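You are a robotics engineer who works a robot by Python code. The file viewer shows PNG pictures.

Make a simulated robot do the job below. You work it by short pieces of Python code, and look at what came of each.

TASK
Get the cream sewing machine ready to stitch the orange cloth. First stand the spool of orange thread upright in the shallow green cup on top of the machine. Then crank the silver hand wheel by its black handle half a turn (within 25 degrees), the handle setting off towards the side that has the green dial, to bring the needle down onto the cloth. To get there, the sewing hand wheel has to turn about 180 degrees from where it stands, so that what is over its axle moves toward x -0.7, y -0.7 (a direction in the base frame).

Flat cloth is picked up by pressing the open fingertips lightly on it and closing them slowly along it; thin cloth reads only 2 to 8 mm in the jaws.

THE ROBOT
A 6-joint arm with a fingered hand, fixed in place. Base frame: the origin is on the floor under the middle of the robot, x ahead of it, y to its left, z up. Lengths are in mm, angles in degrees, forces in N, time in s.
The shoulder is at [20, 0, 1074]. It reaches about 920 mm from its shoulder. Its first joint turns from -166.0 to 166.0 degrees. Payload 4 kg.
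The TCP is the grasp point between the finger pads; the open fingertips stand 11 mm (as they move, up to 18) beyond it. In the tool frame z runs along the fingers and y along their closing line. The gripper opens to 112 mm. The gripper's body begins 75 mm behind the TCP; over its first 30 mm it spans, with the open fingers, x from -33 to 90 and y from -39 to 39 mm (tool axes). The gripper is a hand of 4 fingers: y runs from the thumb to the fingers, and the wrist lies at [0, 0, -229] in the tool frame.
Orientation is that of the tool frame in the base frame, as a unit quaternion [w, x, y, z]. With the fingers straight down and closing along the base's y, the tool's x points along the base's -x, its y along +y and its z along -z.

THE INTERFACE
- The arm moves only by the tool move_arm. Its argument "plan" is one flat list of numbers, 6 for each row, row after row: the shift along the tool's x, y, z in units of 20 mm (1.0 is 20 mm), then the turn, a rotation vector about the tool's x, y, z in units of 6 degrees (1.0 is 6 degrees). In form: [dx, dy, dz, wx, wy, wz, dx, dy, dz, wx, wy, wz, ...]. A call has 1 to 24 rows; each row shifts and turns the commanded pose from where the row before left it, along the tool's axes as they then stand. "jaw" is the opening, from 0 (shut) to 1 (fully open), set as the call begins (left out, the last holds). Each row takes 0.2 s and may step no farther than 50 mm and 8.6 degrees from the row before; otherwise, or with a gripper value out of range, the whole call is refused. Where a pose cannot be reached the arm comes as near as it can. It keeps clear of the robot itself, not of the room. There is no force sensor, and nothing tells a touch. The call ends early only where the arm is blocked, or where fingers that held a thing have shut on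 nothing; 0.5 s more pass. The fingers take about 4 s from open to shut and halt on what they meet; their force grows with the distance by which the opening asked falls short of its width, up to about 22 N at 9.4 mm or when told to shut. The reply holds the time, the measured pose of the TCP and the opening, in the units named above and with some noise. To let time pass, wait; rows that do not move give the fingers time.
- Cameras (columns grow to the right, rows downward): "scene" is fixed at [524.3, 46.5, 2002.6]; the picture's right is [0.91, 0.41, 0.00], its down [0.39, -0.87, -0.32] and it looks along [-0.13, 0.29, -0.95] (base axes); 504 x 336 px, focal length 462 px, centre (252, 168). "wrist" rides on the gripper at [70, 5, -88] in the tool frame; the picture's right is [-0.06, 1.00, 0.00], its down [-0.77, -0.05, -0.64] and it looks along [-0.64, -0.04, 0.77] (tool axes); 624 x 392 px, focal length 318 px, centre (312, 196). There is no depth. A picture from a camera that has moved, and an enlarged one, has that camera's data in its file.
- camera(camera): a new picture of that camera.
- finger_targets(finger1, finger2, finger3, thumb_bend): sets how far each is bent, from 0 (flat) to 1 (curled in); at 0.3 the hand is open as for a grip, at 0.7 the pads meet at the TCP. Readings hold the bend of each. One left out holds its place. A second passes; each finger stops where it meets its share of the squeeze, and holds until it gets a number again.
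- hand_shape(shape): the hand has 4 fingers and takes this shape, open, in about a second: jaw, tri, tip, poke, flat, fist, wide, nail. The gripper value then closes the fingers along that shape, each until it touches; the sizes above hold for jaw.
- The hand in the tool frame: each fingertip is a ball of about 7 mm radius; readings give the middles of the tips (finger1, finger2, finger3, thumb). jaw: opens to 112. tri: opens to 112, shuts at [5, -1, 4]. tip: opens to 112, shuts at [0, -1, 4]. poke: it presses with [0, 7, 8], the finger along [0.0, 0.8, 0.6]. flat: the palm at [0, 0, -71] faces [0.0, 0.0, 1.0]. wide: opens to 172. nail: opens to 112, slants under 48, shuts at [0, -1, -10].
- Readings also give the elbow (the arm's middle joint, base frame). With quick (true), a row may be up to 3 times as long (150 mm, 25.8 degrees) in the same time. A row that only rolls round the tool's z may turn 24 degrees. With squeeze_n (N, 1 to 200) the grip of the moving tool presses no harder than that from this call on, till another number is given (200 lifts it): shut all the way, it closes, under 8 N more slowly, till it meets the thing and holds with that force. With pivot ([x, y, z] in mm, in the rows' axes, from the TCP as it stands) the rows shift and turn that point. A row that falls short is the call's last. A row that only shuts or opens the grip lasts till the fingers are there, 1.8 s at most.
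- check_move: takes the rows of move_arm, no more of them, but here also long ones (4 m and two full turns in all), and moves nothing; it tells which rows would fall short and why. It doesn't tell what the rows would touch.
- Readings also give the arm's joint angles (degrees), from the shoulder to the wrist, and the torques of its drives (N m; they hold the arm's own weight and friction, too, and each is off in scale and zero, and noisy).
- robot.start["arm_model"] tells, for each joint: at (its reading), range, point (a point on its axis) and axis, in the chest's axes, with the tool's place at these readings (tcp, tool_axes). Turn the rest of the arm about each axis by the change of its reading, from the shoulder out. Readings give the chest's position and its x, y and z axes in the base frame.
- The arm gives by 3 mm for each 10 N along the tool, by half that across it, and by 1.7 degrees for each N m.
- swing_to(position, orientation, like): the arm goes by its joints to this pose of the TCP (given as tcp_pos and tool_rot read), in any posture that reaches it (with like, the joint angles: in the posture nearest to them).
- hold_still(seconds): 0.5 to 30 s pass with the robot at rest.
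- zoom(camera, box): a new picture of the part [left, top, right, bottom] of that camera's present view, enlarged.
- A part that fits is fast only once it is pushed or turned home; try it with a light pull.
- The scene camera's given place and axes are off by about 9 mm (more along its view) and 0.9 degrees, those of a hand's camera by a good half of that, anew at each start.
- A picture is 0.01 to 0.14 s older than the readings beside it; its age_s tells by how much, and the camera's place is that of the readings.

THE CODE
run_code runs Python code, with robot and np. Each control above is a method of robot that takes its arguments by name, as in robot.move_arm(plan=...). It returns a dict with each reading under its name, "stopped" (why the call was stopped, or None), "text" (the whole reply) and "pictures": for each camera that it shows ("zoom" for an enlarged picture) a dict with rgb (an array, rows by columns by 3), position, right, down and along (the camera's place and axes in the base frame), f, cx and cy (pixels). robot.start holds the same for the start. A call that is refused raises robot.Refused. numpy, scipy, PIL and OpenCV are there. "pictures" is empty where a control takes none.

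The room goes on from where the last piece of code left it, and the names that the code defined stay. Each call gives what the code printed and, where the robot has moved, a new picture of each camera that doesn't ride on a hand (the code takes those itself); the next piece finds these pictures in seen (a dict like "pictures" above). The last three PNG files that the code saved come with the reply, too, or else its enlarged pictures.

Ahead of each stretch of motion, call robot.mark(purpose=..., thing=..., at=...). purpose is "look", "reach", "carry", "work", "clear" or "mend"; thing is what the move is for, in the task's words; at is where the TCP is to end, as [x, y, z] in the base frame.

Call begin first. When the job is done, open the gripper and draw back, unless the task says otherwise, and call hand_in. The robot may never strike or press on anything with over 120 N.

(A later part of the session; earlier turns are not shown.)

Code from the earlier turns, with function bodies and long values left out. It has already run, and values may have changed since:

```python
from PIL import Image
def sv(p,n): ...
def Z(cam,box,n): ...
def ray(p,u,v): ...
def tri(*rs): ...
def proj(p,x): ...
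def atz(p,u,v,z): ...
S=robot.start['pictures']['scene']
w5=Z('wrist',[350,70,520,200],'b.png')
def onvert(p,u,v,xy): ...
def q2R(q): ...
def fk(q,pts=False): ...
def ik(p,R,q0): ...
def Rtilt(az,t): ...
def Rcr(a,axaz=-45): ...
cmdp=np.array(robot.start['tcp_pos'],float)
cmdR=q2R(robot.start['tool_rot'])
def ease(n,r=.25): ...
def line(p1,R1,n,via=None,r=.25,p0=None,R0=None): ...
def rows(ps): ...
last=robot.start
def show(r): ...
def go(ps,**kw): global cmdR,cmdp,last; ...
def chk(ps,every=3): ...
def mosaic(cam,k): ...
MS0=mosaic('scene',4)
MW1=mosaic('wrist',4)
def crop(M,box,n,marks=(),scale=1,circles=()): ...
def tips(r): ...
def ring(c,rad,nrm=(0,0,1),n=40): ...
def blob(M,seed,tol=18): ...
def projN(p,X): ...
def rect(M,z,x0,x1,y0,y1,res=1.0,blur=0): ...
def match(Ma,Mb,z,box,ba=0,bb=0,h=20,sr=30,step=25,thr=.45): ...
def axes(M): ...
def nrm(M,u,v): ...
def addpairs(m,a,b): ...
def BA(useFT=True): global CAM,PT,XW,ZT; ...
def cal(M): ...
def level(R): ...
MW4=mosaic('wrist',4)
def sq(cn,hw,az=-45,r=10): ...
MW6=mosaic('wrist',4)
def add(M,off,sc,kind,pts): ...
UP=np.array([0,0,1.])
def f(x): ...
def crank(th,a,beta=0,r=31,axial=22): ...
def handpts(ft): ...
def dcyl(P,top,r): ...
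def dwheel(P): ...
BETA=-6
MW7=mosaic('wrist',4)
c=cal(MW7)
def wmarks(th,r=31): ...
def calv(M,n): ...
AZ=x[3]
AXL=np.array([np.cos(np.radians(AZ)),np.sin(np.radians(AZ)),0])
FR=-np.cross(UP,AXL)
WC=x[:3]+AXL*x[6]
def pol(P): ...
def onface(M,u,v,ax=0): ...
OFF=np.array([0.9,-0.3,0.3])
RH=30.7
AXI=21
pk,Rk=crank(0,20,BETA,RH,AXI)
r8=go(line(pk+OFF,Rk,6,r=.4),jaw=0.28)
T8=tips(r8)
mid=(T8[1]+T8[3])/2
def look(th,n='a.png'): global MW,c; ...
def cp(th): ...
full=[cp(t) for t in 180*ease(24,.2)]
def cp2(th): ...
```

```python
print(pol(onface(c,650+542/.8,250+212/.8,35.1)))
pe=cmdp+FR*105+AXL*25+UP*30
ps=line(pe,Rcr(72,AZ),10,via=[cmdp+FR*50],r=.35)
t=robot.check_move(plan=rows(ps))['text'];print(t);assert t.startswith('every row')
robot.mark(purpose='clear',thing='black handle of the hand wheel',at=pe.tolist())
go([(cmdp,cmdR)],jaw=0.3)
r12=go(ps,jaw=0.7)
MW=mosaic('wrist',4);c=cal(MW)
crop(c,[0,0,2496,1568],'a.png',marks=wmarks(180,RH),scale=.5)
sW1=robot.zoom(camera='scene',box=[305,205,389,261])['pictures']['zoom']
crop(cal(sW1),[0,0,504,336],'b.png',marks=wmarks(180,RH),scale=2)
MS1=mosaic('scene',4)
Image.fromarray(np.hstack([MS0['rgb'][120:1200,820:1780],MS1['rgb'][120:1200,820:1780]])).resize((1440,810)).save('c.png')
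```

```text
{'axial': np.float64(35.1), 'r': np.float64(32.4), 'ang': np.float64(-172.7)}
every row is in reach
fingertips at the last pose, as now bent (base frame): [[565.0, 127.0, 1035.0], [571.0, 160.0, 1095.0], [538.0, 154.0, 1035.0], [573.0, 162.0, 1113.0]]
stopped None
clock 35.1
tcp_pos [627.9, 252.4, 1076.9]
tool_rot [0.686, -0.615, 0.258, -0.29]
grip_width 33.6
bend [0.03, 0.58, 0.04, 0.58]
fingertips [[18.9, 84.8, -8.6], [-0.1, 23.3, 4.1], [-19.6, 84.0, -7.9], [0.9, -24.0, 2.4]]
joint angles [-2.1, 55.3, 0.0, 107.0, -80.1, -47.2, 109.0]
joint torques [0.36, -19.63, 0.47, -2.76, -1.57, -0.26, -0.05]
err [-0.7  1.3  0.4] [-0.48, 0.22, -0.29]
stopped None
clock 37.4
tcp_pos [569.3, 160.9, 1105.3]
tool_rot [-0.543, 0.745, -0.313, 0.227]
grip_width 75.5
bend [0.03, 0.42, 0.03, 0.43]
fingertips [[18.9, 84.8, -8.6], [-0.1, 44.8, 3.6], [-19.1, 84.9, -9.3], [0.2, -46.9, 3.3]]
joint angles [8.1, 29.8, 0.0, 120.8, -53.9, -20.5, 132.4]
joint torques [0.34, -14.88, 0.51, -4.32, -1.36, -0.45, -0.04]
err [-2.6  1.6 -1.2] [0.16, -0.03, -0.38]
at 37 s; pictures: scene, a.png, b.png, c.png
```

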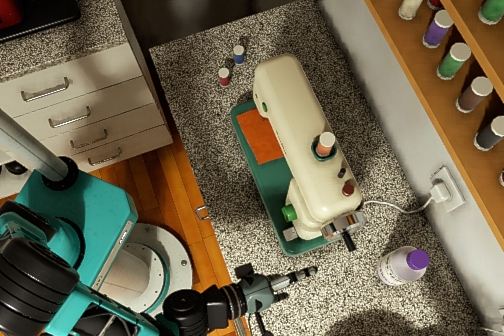

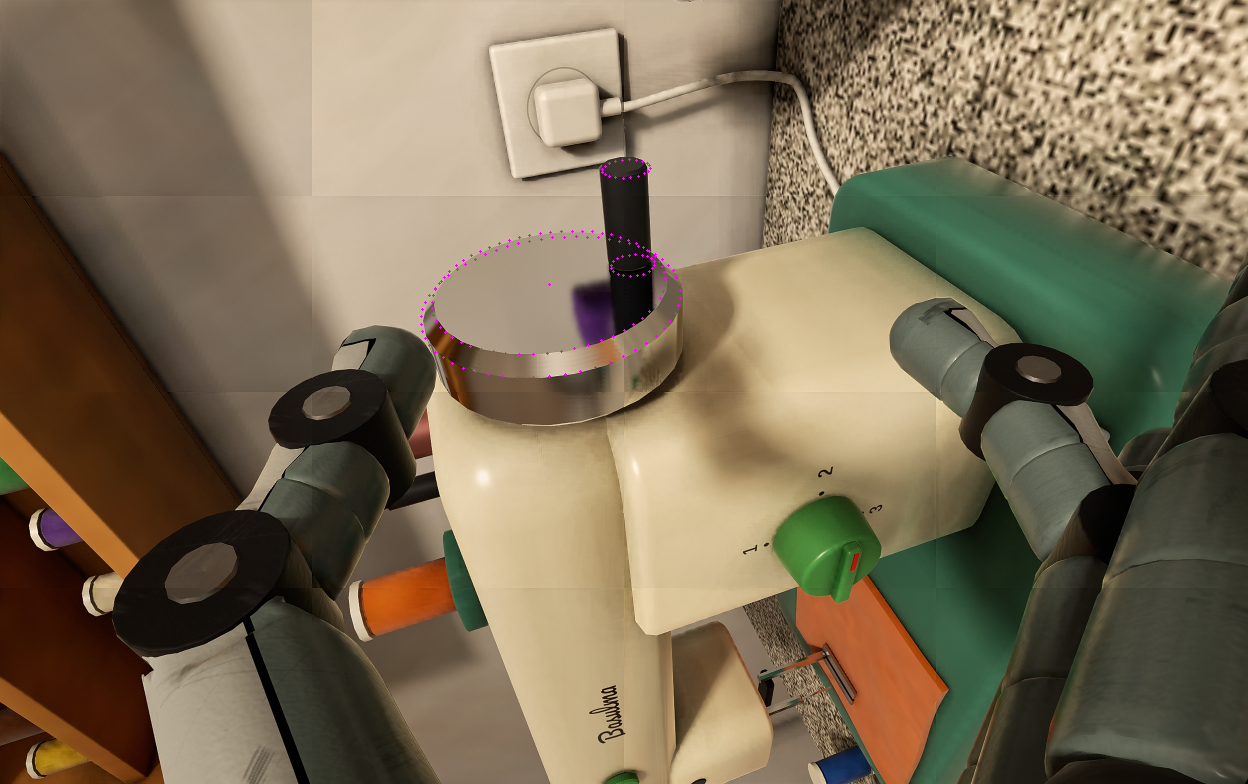

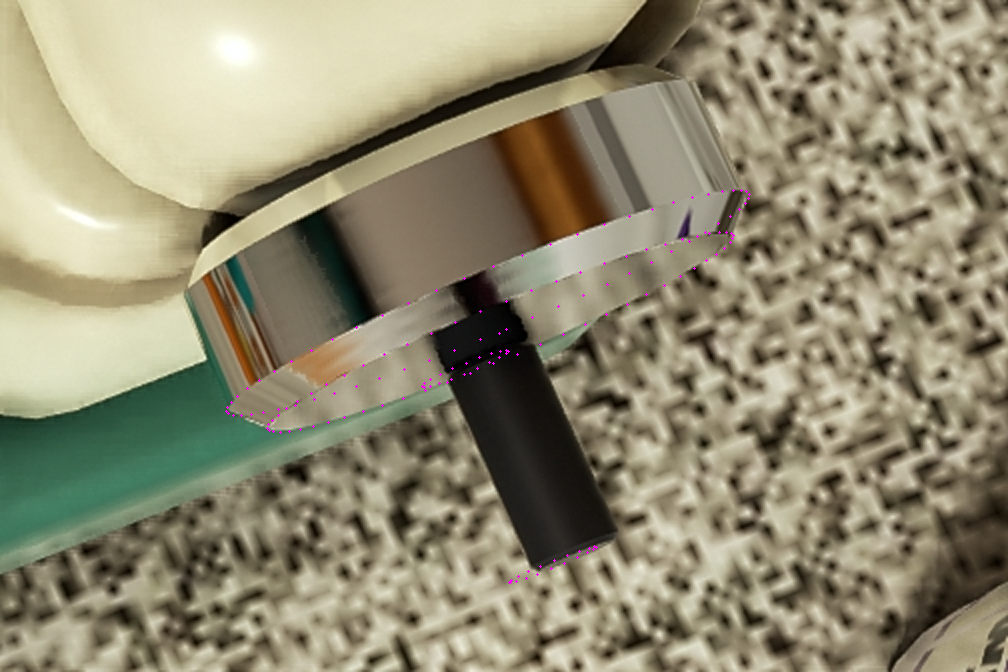

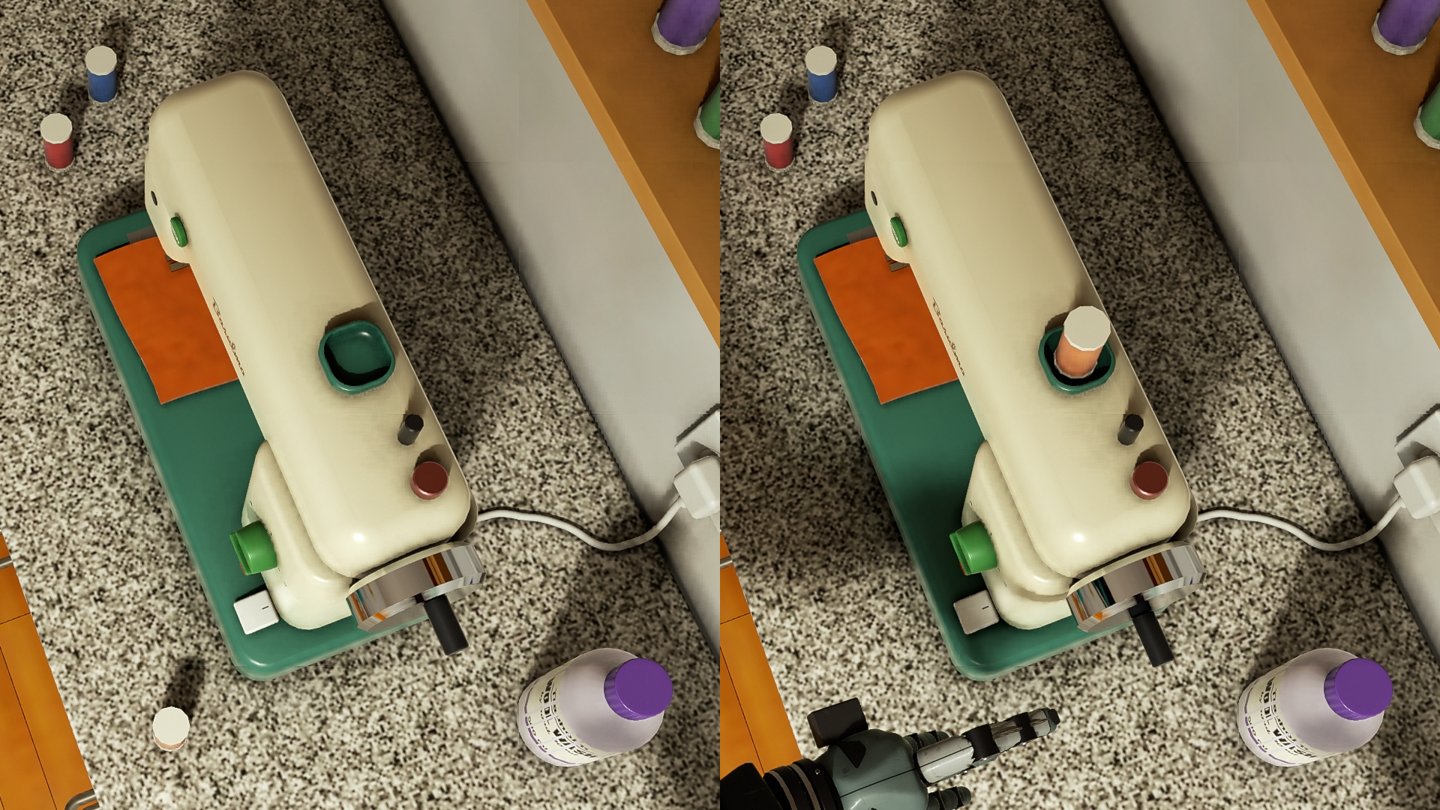

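```python
P,e=tri(ray(cal(sW1),575/2,557/2),ray(c,624*2,165*2));print(pol(P),e)
a=Z('wrist',[350,300,454,365],'a.png')
```

```text
{'axial': np.float64(34.7), 'r': np.float64(31.4), 'ang': np.float64(-172.7)} [0.2, 0.2]
a.png (392, 624, 3) 1908.8 -228.0 -623.0 [ 559.4   50.6 1129.8]
at 37 s; pictures: a.png
```

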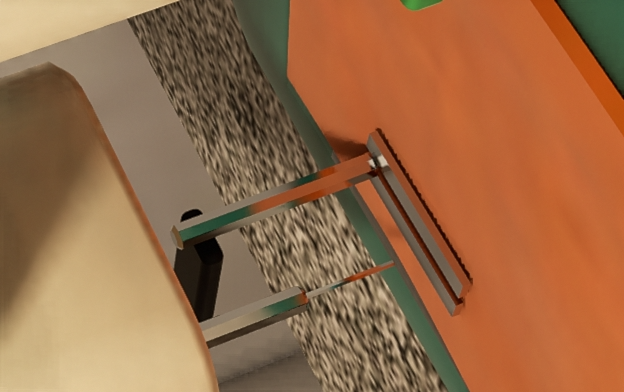

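```python
ca=cal(a);c5=calv(w5,'W0')
toe,e=tri(ray(ca,463,303),ray(c5,312,179));print('foot toe',toe,e)
axl=(toe-WC)@AXL
nt=onface(ca,395,263,axl);nb=onface(ca,304,297,axl);nh=onface(ca,203,333,axl);print('needle tip',nt,'bar end',nb,'bar at head',nh)
print('cloth',tri(ray(cal(S),237,116),ray(c5,291,81)),tri(ray(cal(S),259,164),ray(c5,108,254)))
crop(c5,[250,130,450,280],'a.png',marks=[nt+(nb-nt)*s for s in np.linspace(0,1,12)],scale=4)
```

```text
foot toe [338.7 495.1 949.2] [1.4, 1.4]
needle tip [347.5 503.9 958. ] bar end [347.7 504.1 982.3] bar at head [ 348.2  504.5 1008.5]
cloth (array([282.8, 477. , 944.3]), [0.9, 0.9]) (array([384.7, 383.1, 946.6]), [0.3, 0.3])
at 37 s; pictures: a.png
```

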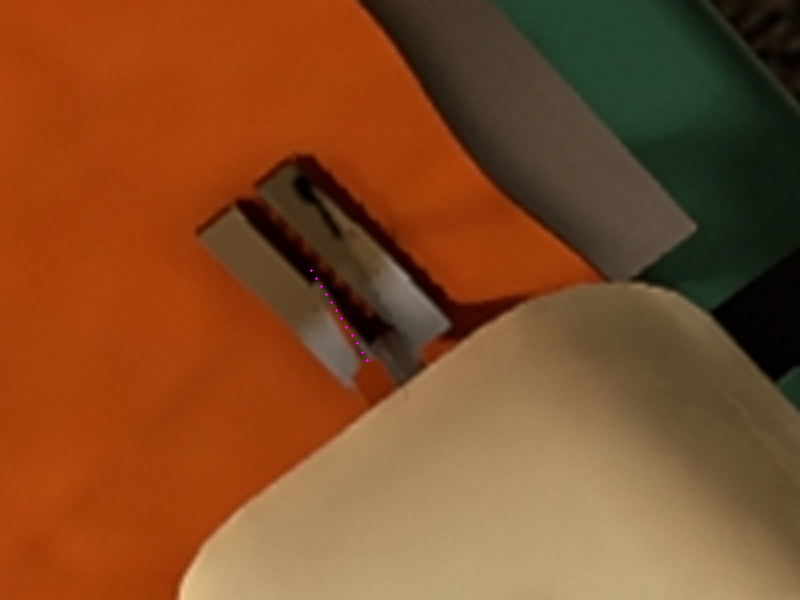

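```python
crop(c5,[295,160,375,240],'a.png',scale=10)
crop(c5,[295,160,375,240],'b.png',marks=[nt,nb]+ring(nb,3),scale=10)
print([ (k,proj(cal(M),nt)) for k,M in dict(W1=MW1,W4=MW4,W6=MW6,W7=MW7).items()])
a2=Z('wrist',[350,300,454,365],'c.png')
```

```text
[('W1', array([-2142.7,   738.2])), ('W4', array([608. , 932.2])), ('W6', array([561.6, 954.8])), ('W7', array([1561.9, 1267.6]))]
c.png (392, 624, 3) 1908.8 -228.0 -623.0 [ 559.4   50.6 1129.8]
at 37 s; pictures: a.png, b.png, c.png
```

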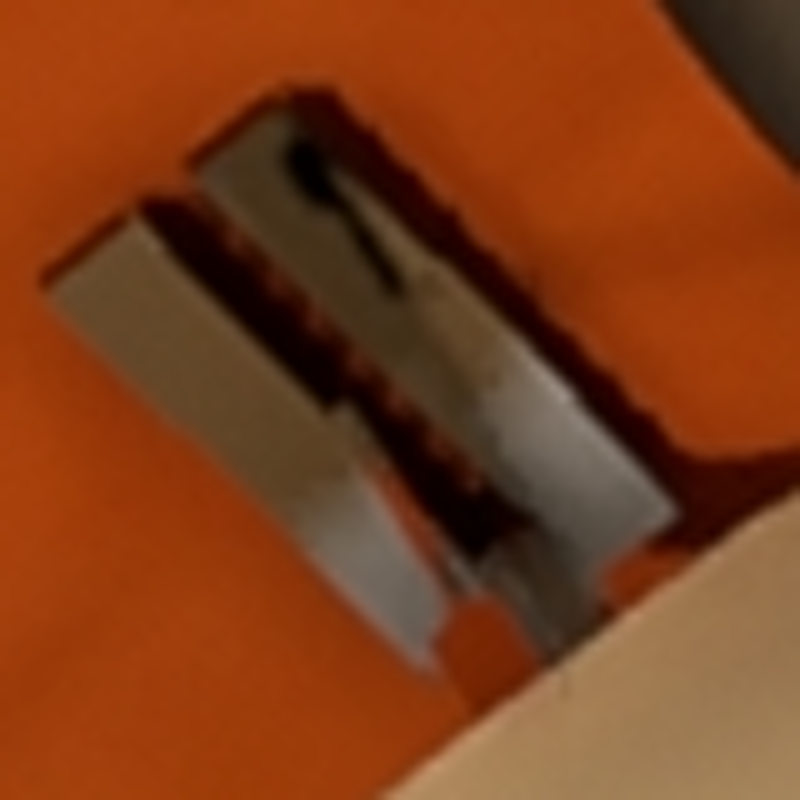

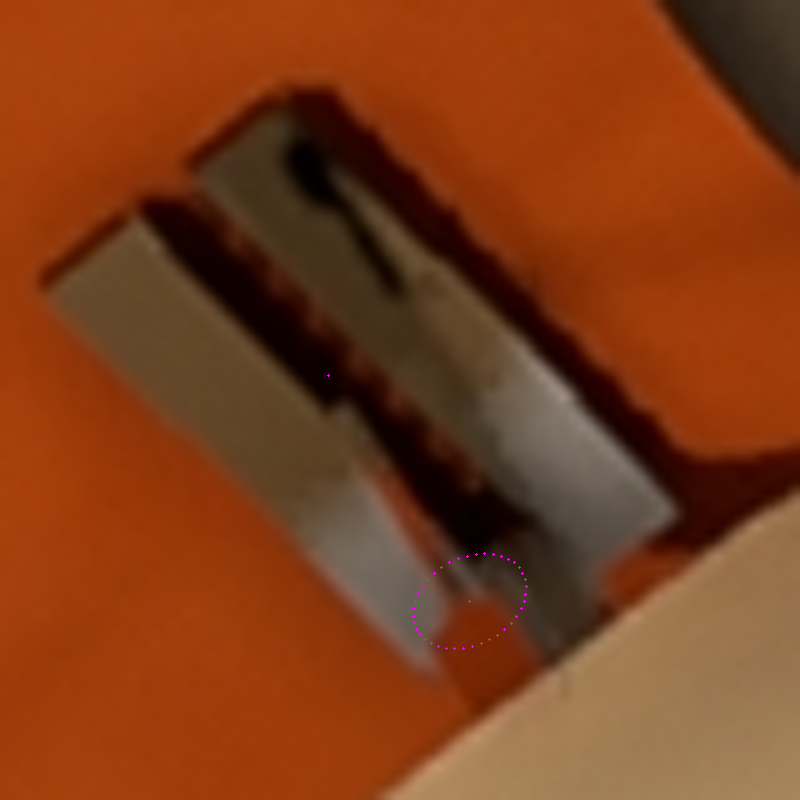

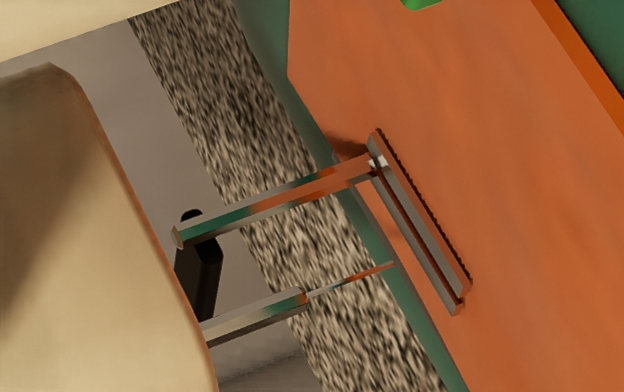

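```python
r=robot.hold_still(seconds=2);print(r['clock'],r['grip_width'])
a3=Z('wrist',[350,300,454,365],'a.png')
sW2=robot.zoom(camera='scene',box=[305,205,389,261])['pictures']['zoom']
crop(cal(sW2),[0,0,504,336],'b.png',marks=wmarks(187,RH),scale=2)
```

```text
39.4 75.5
a.png (392, 624, 3) 1908.8 -228.0 -623.0 [ 559.6   50.8 1129.7]
at 39 s; pictures: scene, a.png, b.png
```

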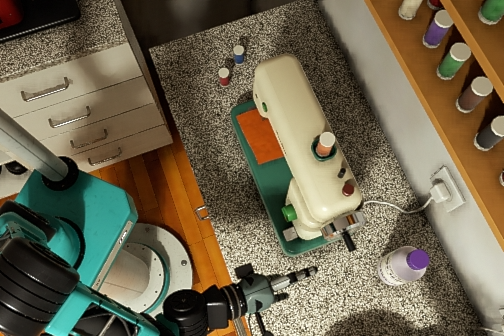

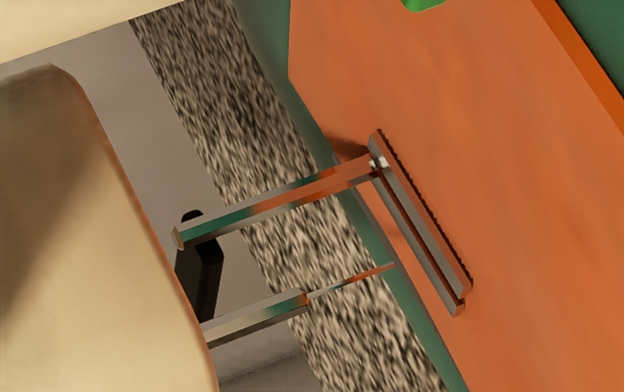

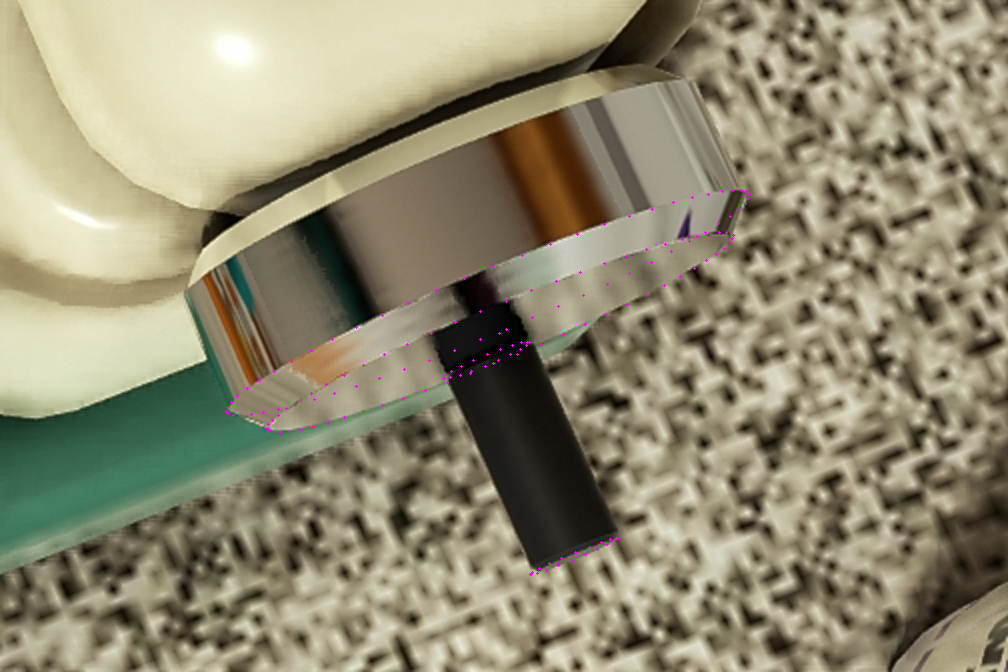

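Request:
hand_in()

```text
Handed in.
```

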